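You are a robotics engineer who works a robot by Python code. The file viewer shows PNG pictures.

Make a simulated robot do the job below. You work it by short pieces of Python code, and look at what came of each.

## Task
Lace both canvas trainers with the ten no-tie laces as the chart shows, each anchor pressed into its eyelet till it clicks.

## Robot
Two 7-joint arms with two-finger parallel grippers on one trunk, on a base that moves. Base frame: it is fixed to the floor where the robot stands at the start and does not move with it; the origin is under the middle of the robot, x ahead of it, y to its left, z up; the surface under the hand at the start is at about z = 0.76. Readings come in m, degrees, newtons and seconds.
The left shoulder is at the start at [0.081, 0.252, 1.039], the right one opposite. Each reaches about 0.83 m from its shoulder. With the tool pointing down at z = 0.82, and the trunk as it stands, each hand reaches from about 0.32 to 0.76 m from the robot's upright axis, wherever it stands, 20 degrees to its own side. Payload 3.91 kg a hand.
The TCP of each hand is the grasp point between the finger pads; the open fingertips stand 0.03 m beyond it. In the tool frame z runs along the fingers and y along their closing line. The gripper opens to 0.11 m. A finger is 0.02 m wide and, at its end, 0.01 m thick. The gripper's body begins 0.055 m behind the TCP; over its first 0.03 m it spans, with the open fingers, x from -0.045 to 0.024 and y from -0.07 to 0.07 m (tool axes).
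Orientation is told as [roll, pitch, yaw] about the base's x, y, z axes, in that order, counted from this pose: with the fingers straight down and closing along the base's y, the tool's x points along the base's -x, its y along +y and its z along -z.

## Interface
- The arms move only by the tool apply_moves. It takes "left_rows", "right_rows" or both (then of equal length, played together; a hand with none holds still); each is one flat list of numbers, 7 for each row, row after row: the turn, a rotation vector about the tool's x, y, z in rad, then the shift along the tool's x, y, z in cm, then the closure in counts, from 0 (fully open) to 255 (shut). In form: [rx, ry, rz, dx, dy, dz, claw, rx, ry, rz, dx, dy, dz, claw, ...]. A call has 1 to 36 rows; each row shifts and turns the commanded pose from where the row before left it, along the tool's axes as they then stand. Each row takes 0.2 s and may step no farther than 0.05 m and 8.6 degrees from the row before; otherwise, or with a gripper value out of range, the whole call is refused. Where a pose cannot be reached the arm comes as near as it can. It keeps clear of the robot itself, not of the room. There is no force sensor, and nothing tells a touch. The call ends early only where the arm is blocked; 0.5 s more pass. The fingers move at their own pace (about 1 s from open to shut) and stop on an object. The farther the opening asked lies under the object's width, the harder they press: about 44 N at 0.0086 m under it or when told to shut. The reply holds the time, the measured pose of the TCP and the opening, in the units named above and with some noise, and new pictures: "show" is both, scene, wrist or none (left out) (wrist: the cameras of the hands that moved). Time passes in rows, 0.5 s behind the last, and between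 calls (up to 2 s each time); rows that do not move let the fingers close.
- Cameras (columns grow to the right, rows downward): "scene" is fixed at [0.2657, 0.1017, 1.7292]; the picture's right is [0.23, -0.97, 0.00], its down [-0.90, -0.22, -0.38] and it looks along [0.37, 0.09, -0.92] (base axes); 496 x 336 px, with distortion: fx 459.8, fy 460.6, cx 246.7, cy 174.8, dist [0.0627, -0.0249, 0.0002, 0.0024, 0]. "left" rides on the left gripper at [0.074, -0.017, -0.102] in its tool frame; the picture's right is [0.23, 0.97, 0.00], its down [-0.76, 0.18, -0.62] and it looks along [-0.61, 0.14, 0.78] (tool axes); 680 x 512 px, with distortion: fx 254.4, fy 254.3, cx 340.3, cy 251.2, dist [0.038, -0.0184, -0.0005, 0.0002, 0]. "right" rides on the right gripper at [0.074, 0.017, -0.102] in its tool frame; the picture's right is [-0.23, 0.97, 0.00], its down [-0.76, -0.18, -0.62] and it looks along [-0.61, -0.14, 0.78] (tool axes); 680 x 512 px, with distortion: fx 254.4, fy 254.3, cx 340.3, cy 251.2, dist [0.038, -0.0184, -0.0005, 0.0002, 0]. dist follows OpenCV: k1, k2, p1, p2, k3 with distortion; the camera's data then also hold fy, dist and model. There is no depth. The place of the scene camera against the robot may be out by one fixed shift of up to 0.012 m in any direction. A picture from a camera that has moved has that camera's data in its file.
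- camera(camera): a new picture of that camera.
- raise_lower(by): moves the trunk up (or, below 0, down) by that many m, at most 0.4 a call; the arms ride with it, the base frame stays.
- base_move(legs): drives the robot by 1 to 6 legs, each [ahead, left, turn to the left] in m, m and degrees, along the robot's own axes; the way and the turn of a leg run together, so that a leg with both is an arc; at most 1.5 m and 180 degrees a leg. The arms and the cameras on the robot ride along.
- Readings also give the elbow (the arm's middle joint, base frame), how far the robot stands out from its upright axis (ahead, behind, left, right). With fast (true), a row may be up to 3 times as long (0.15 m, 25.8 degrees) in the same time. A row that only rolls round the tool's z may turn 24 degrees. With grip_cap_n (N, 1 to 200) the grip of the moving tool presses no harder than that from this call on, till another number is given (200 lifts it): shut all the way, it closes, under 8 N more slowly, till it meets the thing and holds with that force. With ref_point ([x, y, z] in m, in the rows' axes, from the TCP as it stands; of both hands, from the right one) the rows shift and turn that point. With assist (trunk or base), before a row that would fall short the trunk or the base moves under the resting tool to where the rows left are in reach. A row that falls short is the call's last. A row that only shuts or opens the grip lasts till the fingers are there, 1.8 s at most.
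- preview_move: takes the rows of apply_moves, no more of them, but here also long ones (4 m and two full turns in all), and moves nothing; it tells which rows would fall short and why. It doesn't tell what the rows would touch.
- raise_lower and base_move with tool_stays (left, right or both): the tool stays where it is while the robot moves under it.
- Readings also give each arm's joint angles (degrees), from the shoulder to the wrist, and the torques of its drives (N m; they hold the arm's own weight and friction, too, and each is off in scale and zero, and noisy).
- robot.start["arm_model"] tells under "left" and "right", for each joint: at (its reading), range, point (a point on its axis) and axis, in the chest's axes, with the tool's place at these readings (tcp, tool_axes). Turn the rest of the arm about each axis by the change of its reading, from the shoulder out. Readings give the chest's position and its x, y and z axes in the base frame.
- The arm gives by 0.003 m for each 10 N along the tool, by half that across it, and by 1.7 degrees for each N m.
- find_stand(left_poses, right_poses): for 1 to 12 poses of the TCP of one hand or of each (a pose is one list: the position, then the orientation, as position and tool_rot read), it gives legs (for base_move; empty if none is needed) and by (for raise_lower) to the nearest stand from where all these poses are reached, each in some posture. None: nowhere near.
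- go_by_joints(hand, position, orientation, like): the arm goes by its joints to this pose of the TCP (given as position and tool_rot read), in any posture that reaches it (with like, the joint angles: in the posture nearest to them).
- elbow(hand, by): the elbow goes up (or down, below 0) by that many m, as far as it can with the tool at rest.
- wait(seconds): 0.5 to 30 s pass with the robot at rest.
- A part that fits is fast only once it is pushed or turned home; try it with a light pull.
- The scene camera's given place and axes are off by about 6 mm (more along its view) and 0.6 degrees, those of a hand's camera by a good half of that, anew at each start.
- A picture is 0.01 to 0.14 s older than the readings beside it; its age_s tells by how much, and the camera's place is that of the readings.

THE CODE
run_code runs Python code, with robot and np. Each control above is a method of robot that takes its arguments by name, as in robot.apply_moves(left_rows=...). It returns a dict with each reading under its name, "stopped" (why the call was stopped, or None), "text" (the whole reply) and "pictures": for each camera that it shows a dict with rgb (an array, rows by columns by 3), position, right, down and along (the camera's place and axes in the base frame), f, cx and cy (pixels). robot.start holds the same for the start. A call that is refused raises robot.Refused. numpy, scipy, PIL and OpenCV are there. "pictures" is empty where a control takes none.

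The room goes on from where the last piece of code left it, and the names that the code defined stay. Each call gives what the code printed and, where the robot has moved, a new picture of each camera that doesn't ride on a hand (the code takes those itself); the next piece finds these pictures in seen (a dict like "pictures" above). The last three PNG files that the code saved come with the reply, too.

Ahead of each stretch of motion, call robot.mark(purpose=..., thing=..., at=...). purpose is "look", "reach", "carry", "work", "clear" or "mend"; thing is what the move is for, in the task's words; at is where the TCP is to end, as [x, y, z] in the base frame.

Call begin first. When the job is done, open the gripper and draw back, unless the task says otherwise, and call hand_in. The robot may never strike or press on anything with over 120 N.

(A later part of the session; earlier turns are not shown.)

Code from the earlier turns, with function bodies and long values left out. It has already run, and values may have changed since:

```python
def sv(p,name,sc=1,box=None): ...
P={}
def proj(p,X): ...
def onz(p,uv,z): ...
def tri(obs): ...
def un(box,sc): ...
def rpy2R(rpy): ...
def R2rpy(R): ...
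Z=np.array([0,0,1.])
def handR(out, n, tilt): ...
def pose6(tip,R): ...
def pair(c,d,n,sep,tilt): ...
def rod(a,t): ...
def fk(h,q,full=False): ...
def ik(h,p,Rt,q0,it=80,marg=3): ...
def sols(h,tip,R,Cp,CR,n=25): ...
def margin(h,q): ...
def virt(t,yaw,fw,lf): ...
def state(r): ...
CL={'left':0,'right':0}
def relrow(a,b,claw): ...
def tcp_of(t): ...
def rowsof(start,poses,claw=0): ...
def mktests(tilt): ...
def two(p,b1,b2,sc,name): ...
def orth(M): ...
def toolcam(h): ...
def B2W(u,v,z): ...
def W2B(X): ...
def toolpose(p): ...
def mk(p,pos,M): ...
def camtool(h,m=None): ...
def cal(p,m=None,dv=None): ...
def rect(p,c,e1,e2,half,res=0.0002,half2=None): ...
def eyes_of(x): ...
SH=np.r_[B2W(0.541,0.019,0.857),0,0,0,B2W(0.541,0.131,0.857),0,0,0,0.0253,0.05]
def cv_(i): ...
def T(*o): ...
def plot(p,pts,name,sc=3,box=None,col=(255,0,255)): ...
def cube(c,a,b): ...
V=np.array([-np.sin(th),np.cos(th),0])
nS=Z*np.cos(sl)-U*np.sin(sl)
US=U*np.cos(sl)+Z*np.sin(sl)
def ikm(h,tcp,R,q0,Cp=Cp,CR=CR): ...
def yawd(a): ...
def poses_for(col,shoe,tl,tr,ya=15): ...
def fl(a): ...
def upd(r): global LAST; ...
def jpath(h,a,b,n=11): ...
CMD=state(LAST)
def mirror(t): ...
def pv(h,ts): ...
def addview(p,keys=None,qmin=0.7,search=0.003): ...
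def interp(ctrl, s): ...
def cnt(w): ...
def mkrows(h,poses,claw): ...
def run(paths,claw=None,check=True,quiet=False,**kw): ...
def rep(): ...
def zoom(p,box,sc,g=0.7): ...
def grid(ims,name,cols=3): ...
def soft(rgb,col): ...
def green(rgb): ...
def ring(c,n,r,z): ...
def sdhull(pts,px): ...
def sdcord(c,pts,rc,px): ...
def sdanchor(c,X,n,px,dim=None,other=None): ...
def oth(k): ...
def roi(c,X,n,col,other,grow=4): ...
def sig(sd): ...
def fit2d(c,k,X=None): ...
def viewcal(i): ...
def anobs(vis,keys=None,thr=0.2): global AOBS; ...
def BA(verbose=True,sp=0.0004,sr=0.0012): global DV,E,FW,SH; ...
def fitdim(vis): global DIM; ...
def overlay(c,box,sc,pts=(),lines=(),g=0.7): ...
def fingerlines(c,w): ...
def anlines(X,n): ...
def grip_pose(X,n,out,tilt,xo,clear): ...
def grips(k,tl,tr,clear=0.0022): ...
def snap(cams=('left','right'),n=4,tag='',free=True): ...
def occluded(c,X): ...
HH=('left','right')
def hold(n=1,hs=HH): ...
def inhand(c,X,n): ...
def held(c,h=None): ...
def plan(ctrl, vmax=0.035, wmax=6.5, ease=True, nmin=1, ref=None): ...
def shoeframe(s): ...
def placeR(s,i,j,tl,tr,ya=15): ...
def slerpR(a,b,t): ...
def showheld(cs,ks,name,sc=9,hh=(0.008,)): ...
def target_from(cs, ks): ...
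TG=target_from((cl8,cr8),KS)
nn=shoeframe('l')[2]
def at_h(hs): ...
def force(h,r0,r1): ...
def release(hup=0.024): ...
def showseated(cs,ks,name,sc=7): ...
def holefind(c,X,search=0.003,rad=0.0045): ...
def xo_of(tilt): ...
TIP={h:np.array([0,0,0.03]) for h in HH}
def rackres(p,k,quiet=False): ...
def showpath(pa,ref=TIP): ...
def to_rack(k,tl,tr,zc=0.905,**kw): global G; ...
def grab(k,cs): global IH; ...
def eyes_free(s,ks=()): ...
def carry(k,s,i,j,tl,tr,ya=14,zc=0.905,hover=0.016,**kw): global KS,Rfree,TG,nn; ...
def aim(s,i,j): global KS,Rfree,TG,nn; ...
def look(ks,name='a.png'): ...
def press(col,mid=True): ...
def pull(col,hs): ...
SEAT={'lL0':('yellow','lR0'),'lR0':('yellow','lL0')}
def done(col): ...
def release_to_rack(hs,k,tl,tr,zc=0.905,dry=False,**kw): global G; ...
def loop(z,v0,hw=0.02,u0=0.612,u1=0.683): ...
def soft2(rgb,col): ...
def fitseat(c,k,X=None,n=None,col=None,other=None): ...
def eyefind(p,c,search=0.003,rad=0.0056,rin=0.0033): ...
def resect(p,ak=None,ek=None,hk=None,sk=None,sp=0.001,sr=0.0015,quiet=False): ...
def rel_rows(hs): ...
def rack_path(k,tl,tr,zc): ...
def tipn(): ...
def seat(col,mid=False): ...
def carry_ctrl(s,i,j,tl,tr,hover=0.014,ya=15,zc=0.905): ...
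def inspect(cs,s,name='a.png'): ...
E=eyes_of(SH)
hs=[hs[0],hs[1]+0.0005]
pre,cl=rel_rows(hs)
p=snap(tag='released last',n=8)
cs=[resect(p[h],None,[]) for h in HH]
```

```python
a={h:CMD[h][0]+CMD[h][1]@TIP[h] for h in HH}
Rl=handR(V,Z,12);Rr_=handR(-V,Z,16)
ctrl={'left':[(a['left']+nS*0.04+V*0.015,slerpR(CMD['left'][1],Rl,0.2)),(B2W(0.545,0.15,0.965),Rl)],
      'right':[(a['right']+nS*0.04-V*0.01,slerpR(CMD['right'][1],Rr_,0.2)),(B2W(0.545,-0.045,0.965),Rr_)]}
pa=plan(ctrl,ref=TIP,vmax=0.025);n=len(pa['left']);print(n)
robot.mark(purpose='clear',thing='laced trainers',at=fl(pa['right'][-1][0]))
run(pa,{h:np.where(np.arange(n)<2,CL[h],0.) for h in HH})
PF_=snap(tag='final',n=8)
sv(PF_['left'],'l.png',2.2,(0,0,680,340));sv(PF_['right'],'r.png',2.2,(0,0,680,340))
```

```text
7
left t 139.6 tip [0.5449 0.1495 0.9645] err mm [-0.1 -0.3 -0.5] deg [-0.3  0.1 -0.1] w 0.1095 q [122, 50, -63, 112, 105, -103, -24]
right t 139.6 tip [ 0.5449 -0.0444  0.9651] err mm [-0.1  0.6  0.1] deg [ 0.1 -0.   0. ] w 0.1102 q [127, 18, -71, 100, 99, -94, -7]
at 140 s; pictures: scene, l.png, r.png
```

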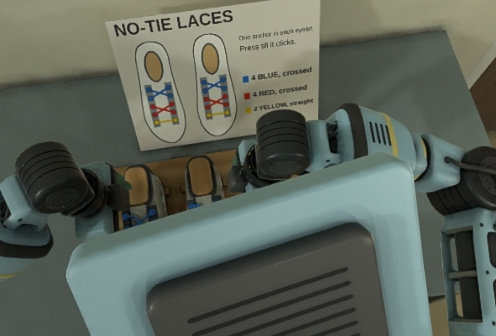

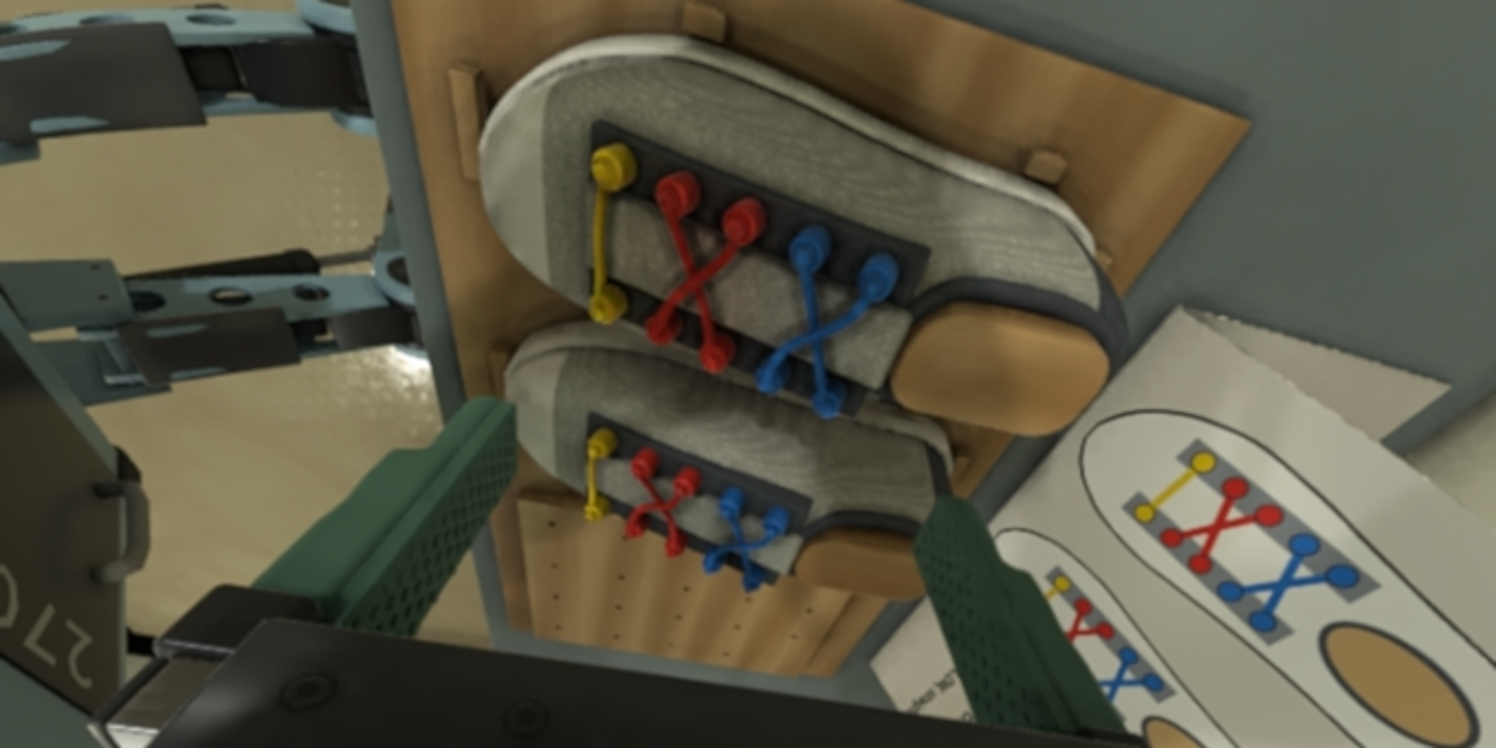

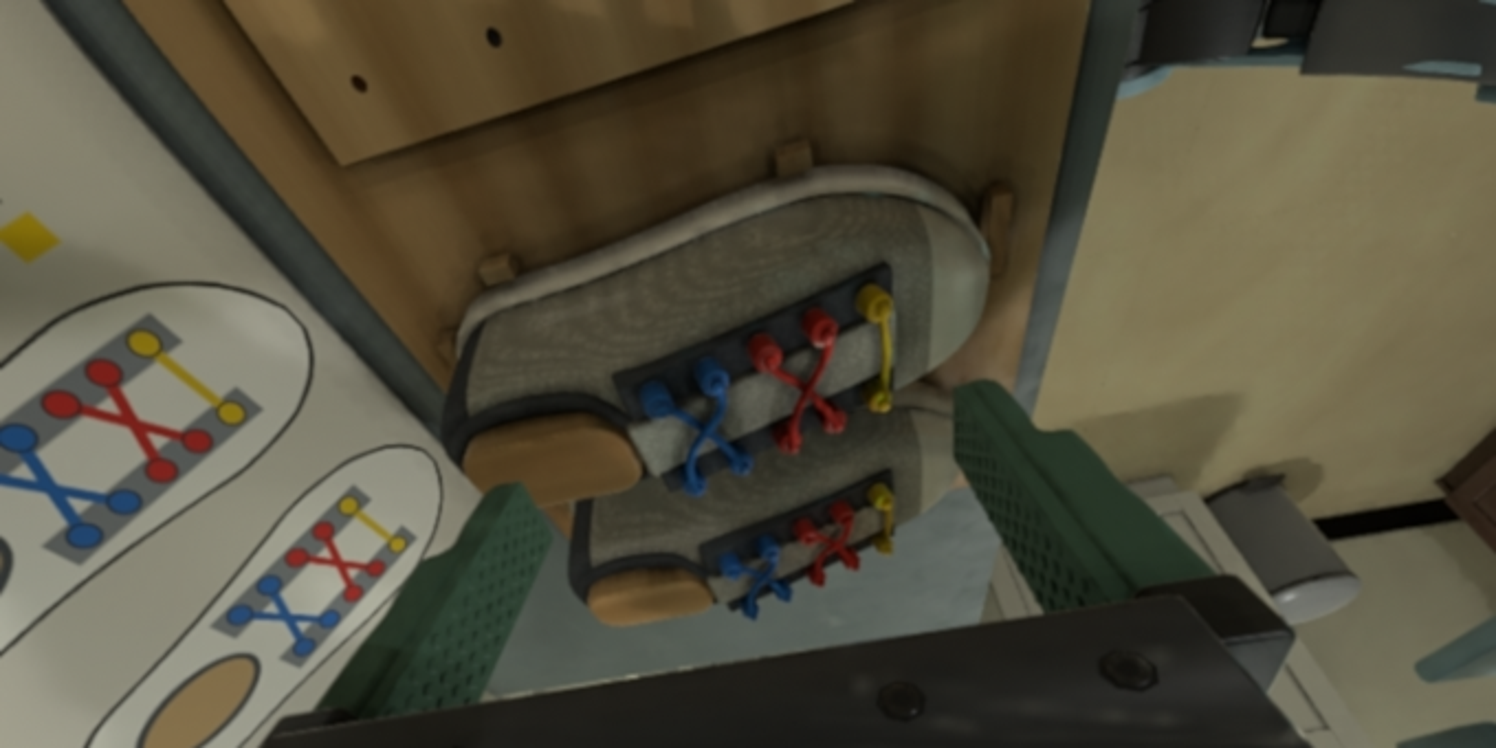

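```python
ims=[]
for h,s,sd in (('left','l','L'),('left','l','R'),('right','r','R'),('right','r','L')):
    c=resect(PF_[h],None,[],sk=[k for k in SEAT if k[0]==s],quiet=True)
    print(h,s,sd,[(o[0],np.round(proj(c,o[1])[0]-o[2],1).tolist()) for o in c['ob'] if o[0][1]==sd])
    for i in range(5):
        k=s+sd+str(i);uv=proj(c,E[k]+0.006*nS)[0].astype(int);box=(uv[0]-18,uv[1]-18,uv[0]+18,uv[1]+18)
        ims.append(overlay(c,box,8,lines=anlines(E[k],nS),pts=[E[k]+nS*0.014],g=0.6))
grid(ims,'a.png',5)
sc=robot.camera(camera='scene')['pictures']['scene']
d=np.abs(sc['rgb'].astype(int)-P['scene']['rgb'].astype(int))[5:105,110:320];print('chart diff',d.mean())
```

```text
left l L [('lL1s', [0.3, -0.4]), ('lL2s', [0.5, -0.4]), ('lL3s', [0.1, -0.6]), ('lL4s', [-0.1, -0.6])]
left l R [('lR2s', [-0.1, 0.3]), ('lR1s', [-0.4, 1.2]), ('lR4s', [0.2, -0.1]), ('lR3s', [-0.8, 1.8])]
right r R [('rR0s', [-0.5, -0.2]), ('rR2s', [0.5, -0.4]), ('rR1s', [0.0, -0.1]), ('rR4s', [-0.2, 0.2]), ('rR3s', [0.0, -1.0])]
right r L [('rL0s', [-0.4, -0.1]), ('rL1s', [-0.2, -0.6]), ('rL2s', [-0.4, 0.3]), ('rL3s', [1.3, 0.5]), ('rL4s', [-0.3, 1.6])]
chart diff 12.831825396825398
at 140 s; pictures: a.png
```

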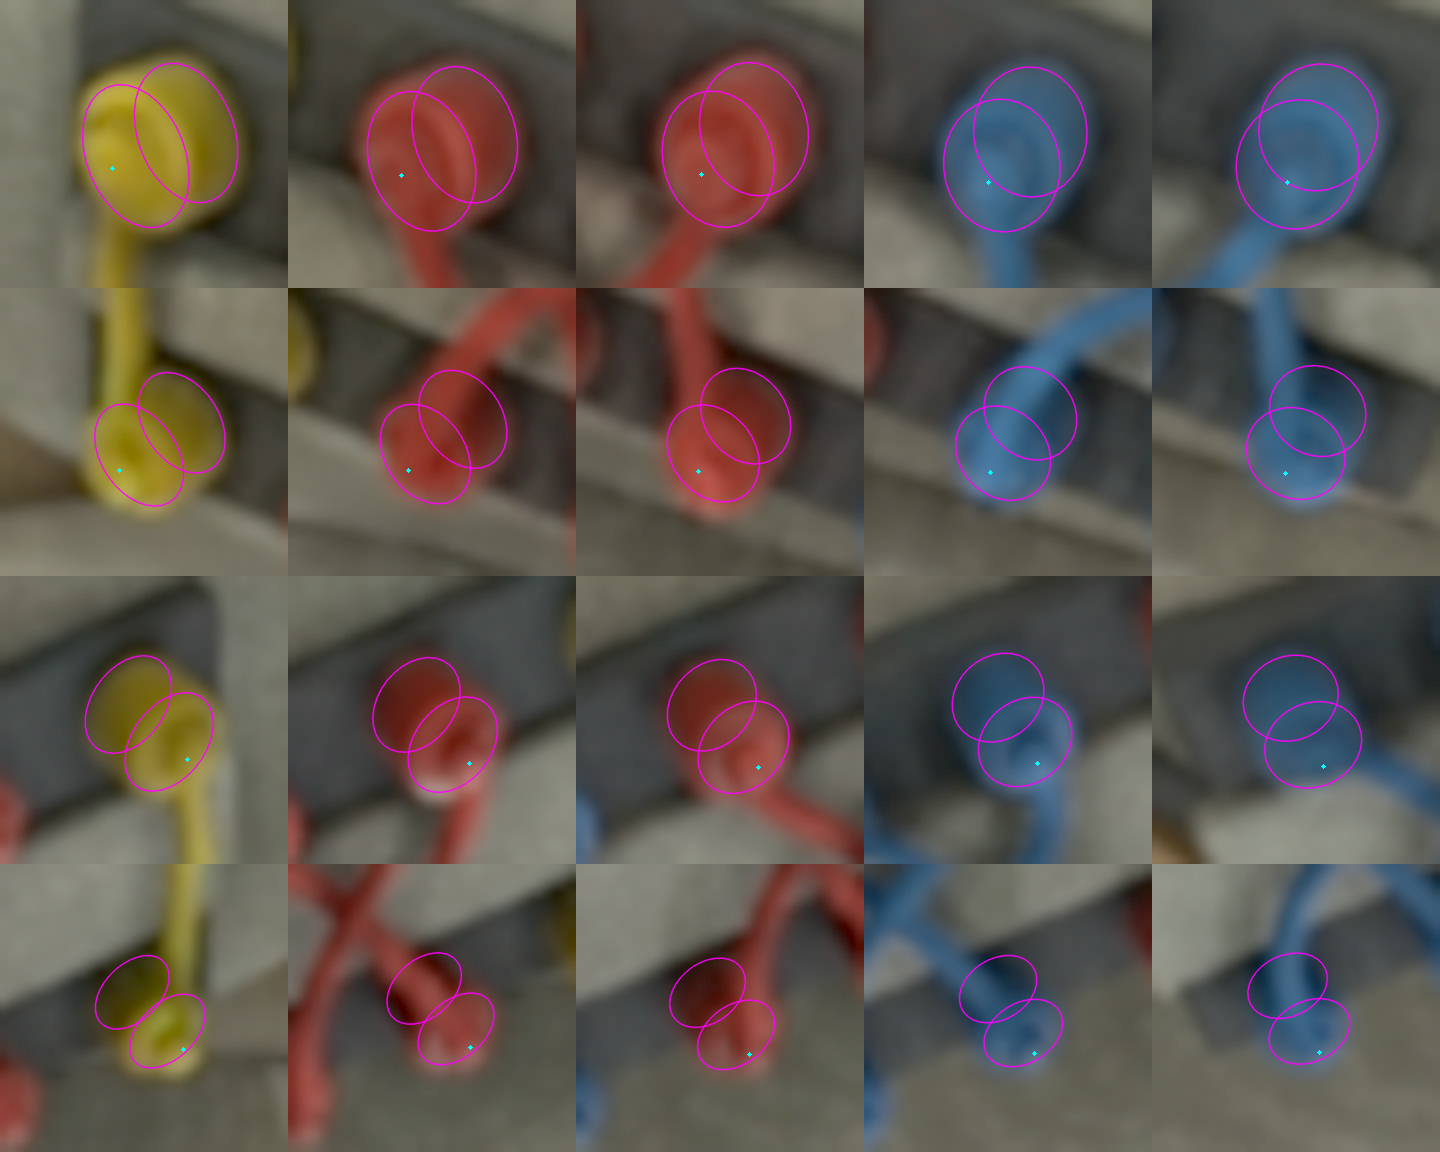

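Request:
hand_in()

```text
Handed in.
```

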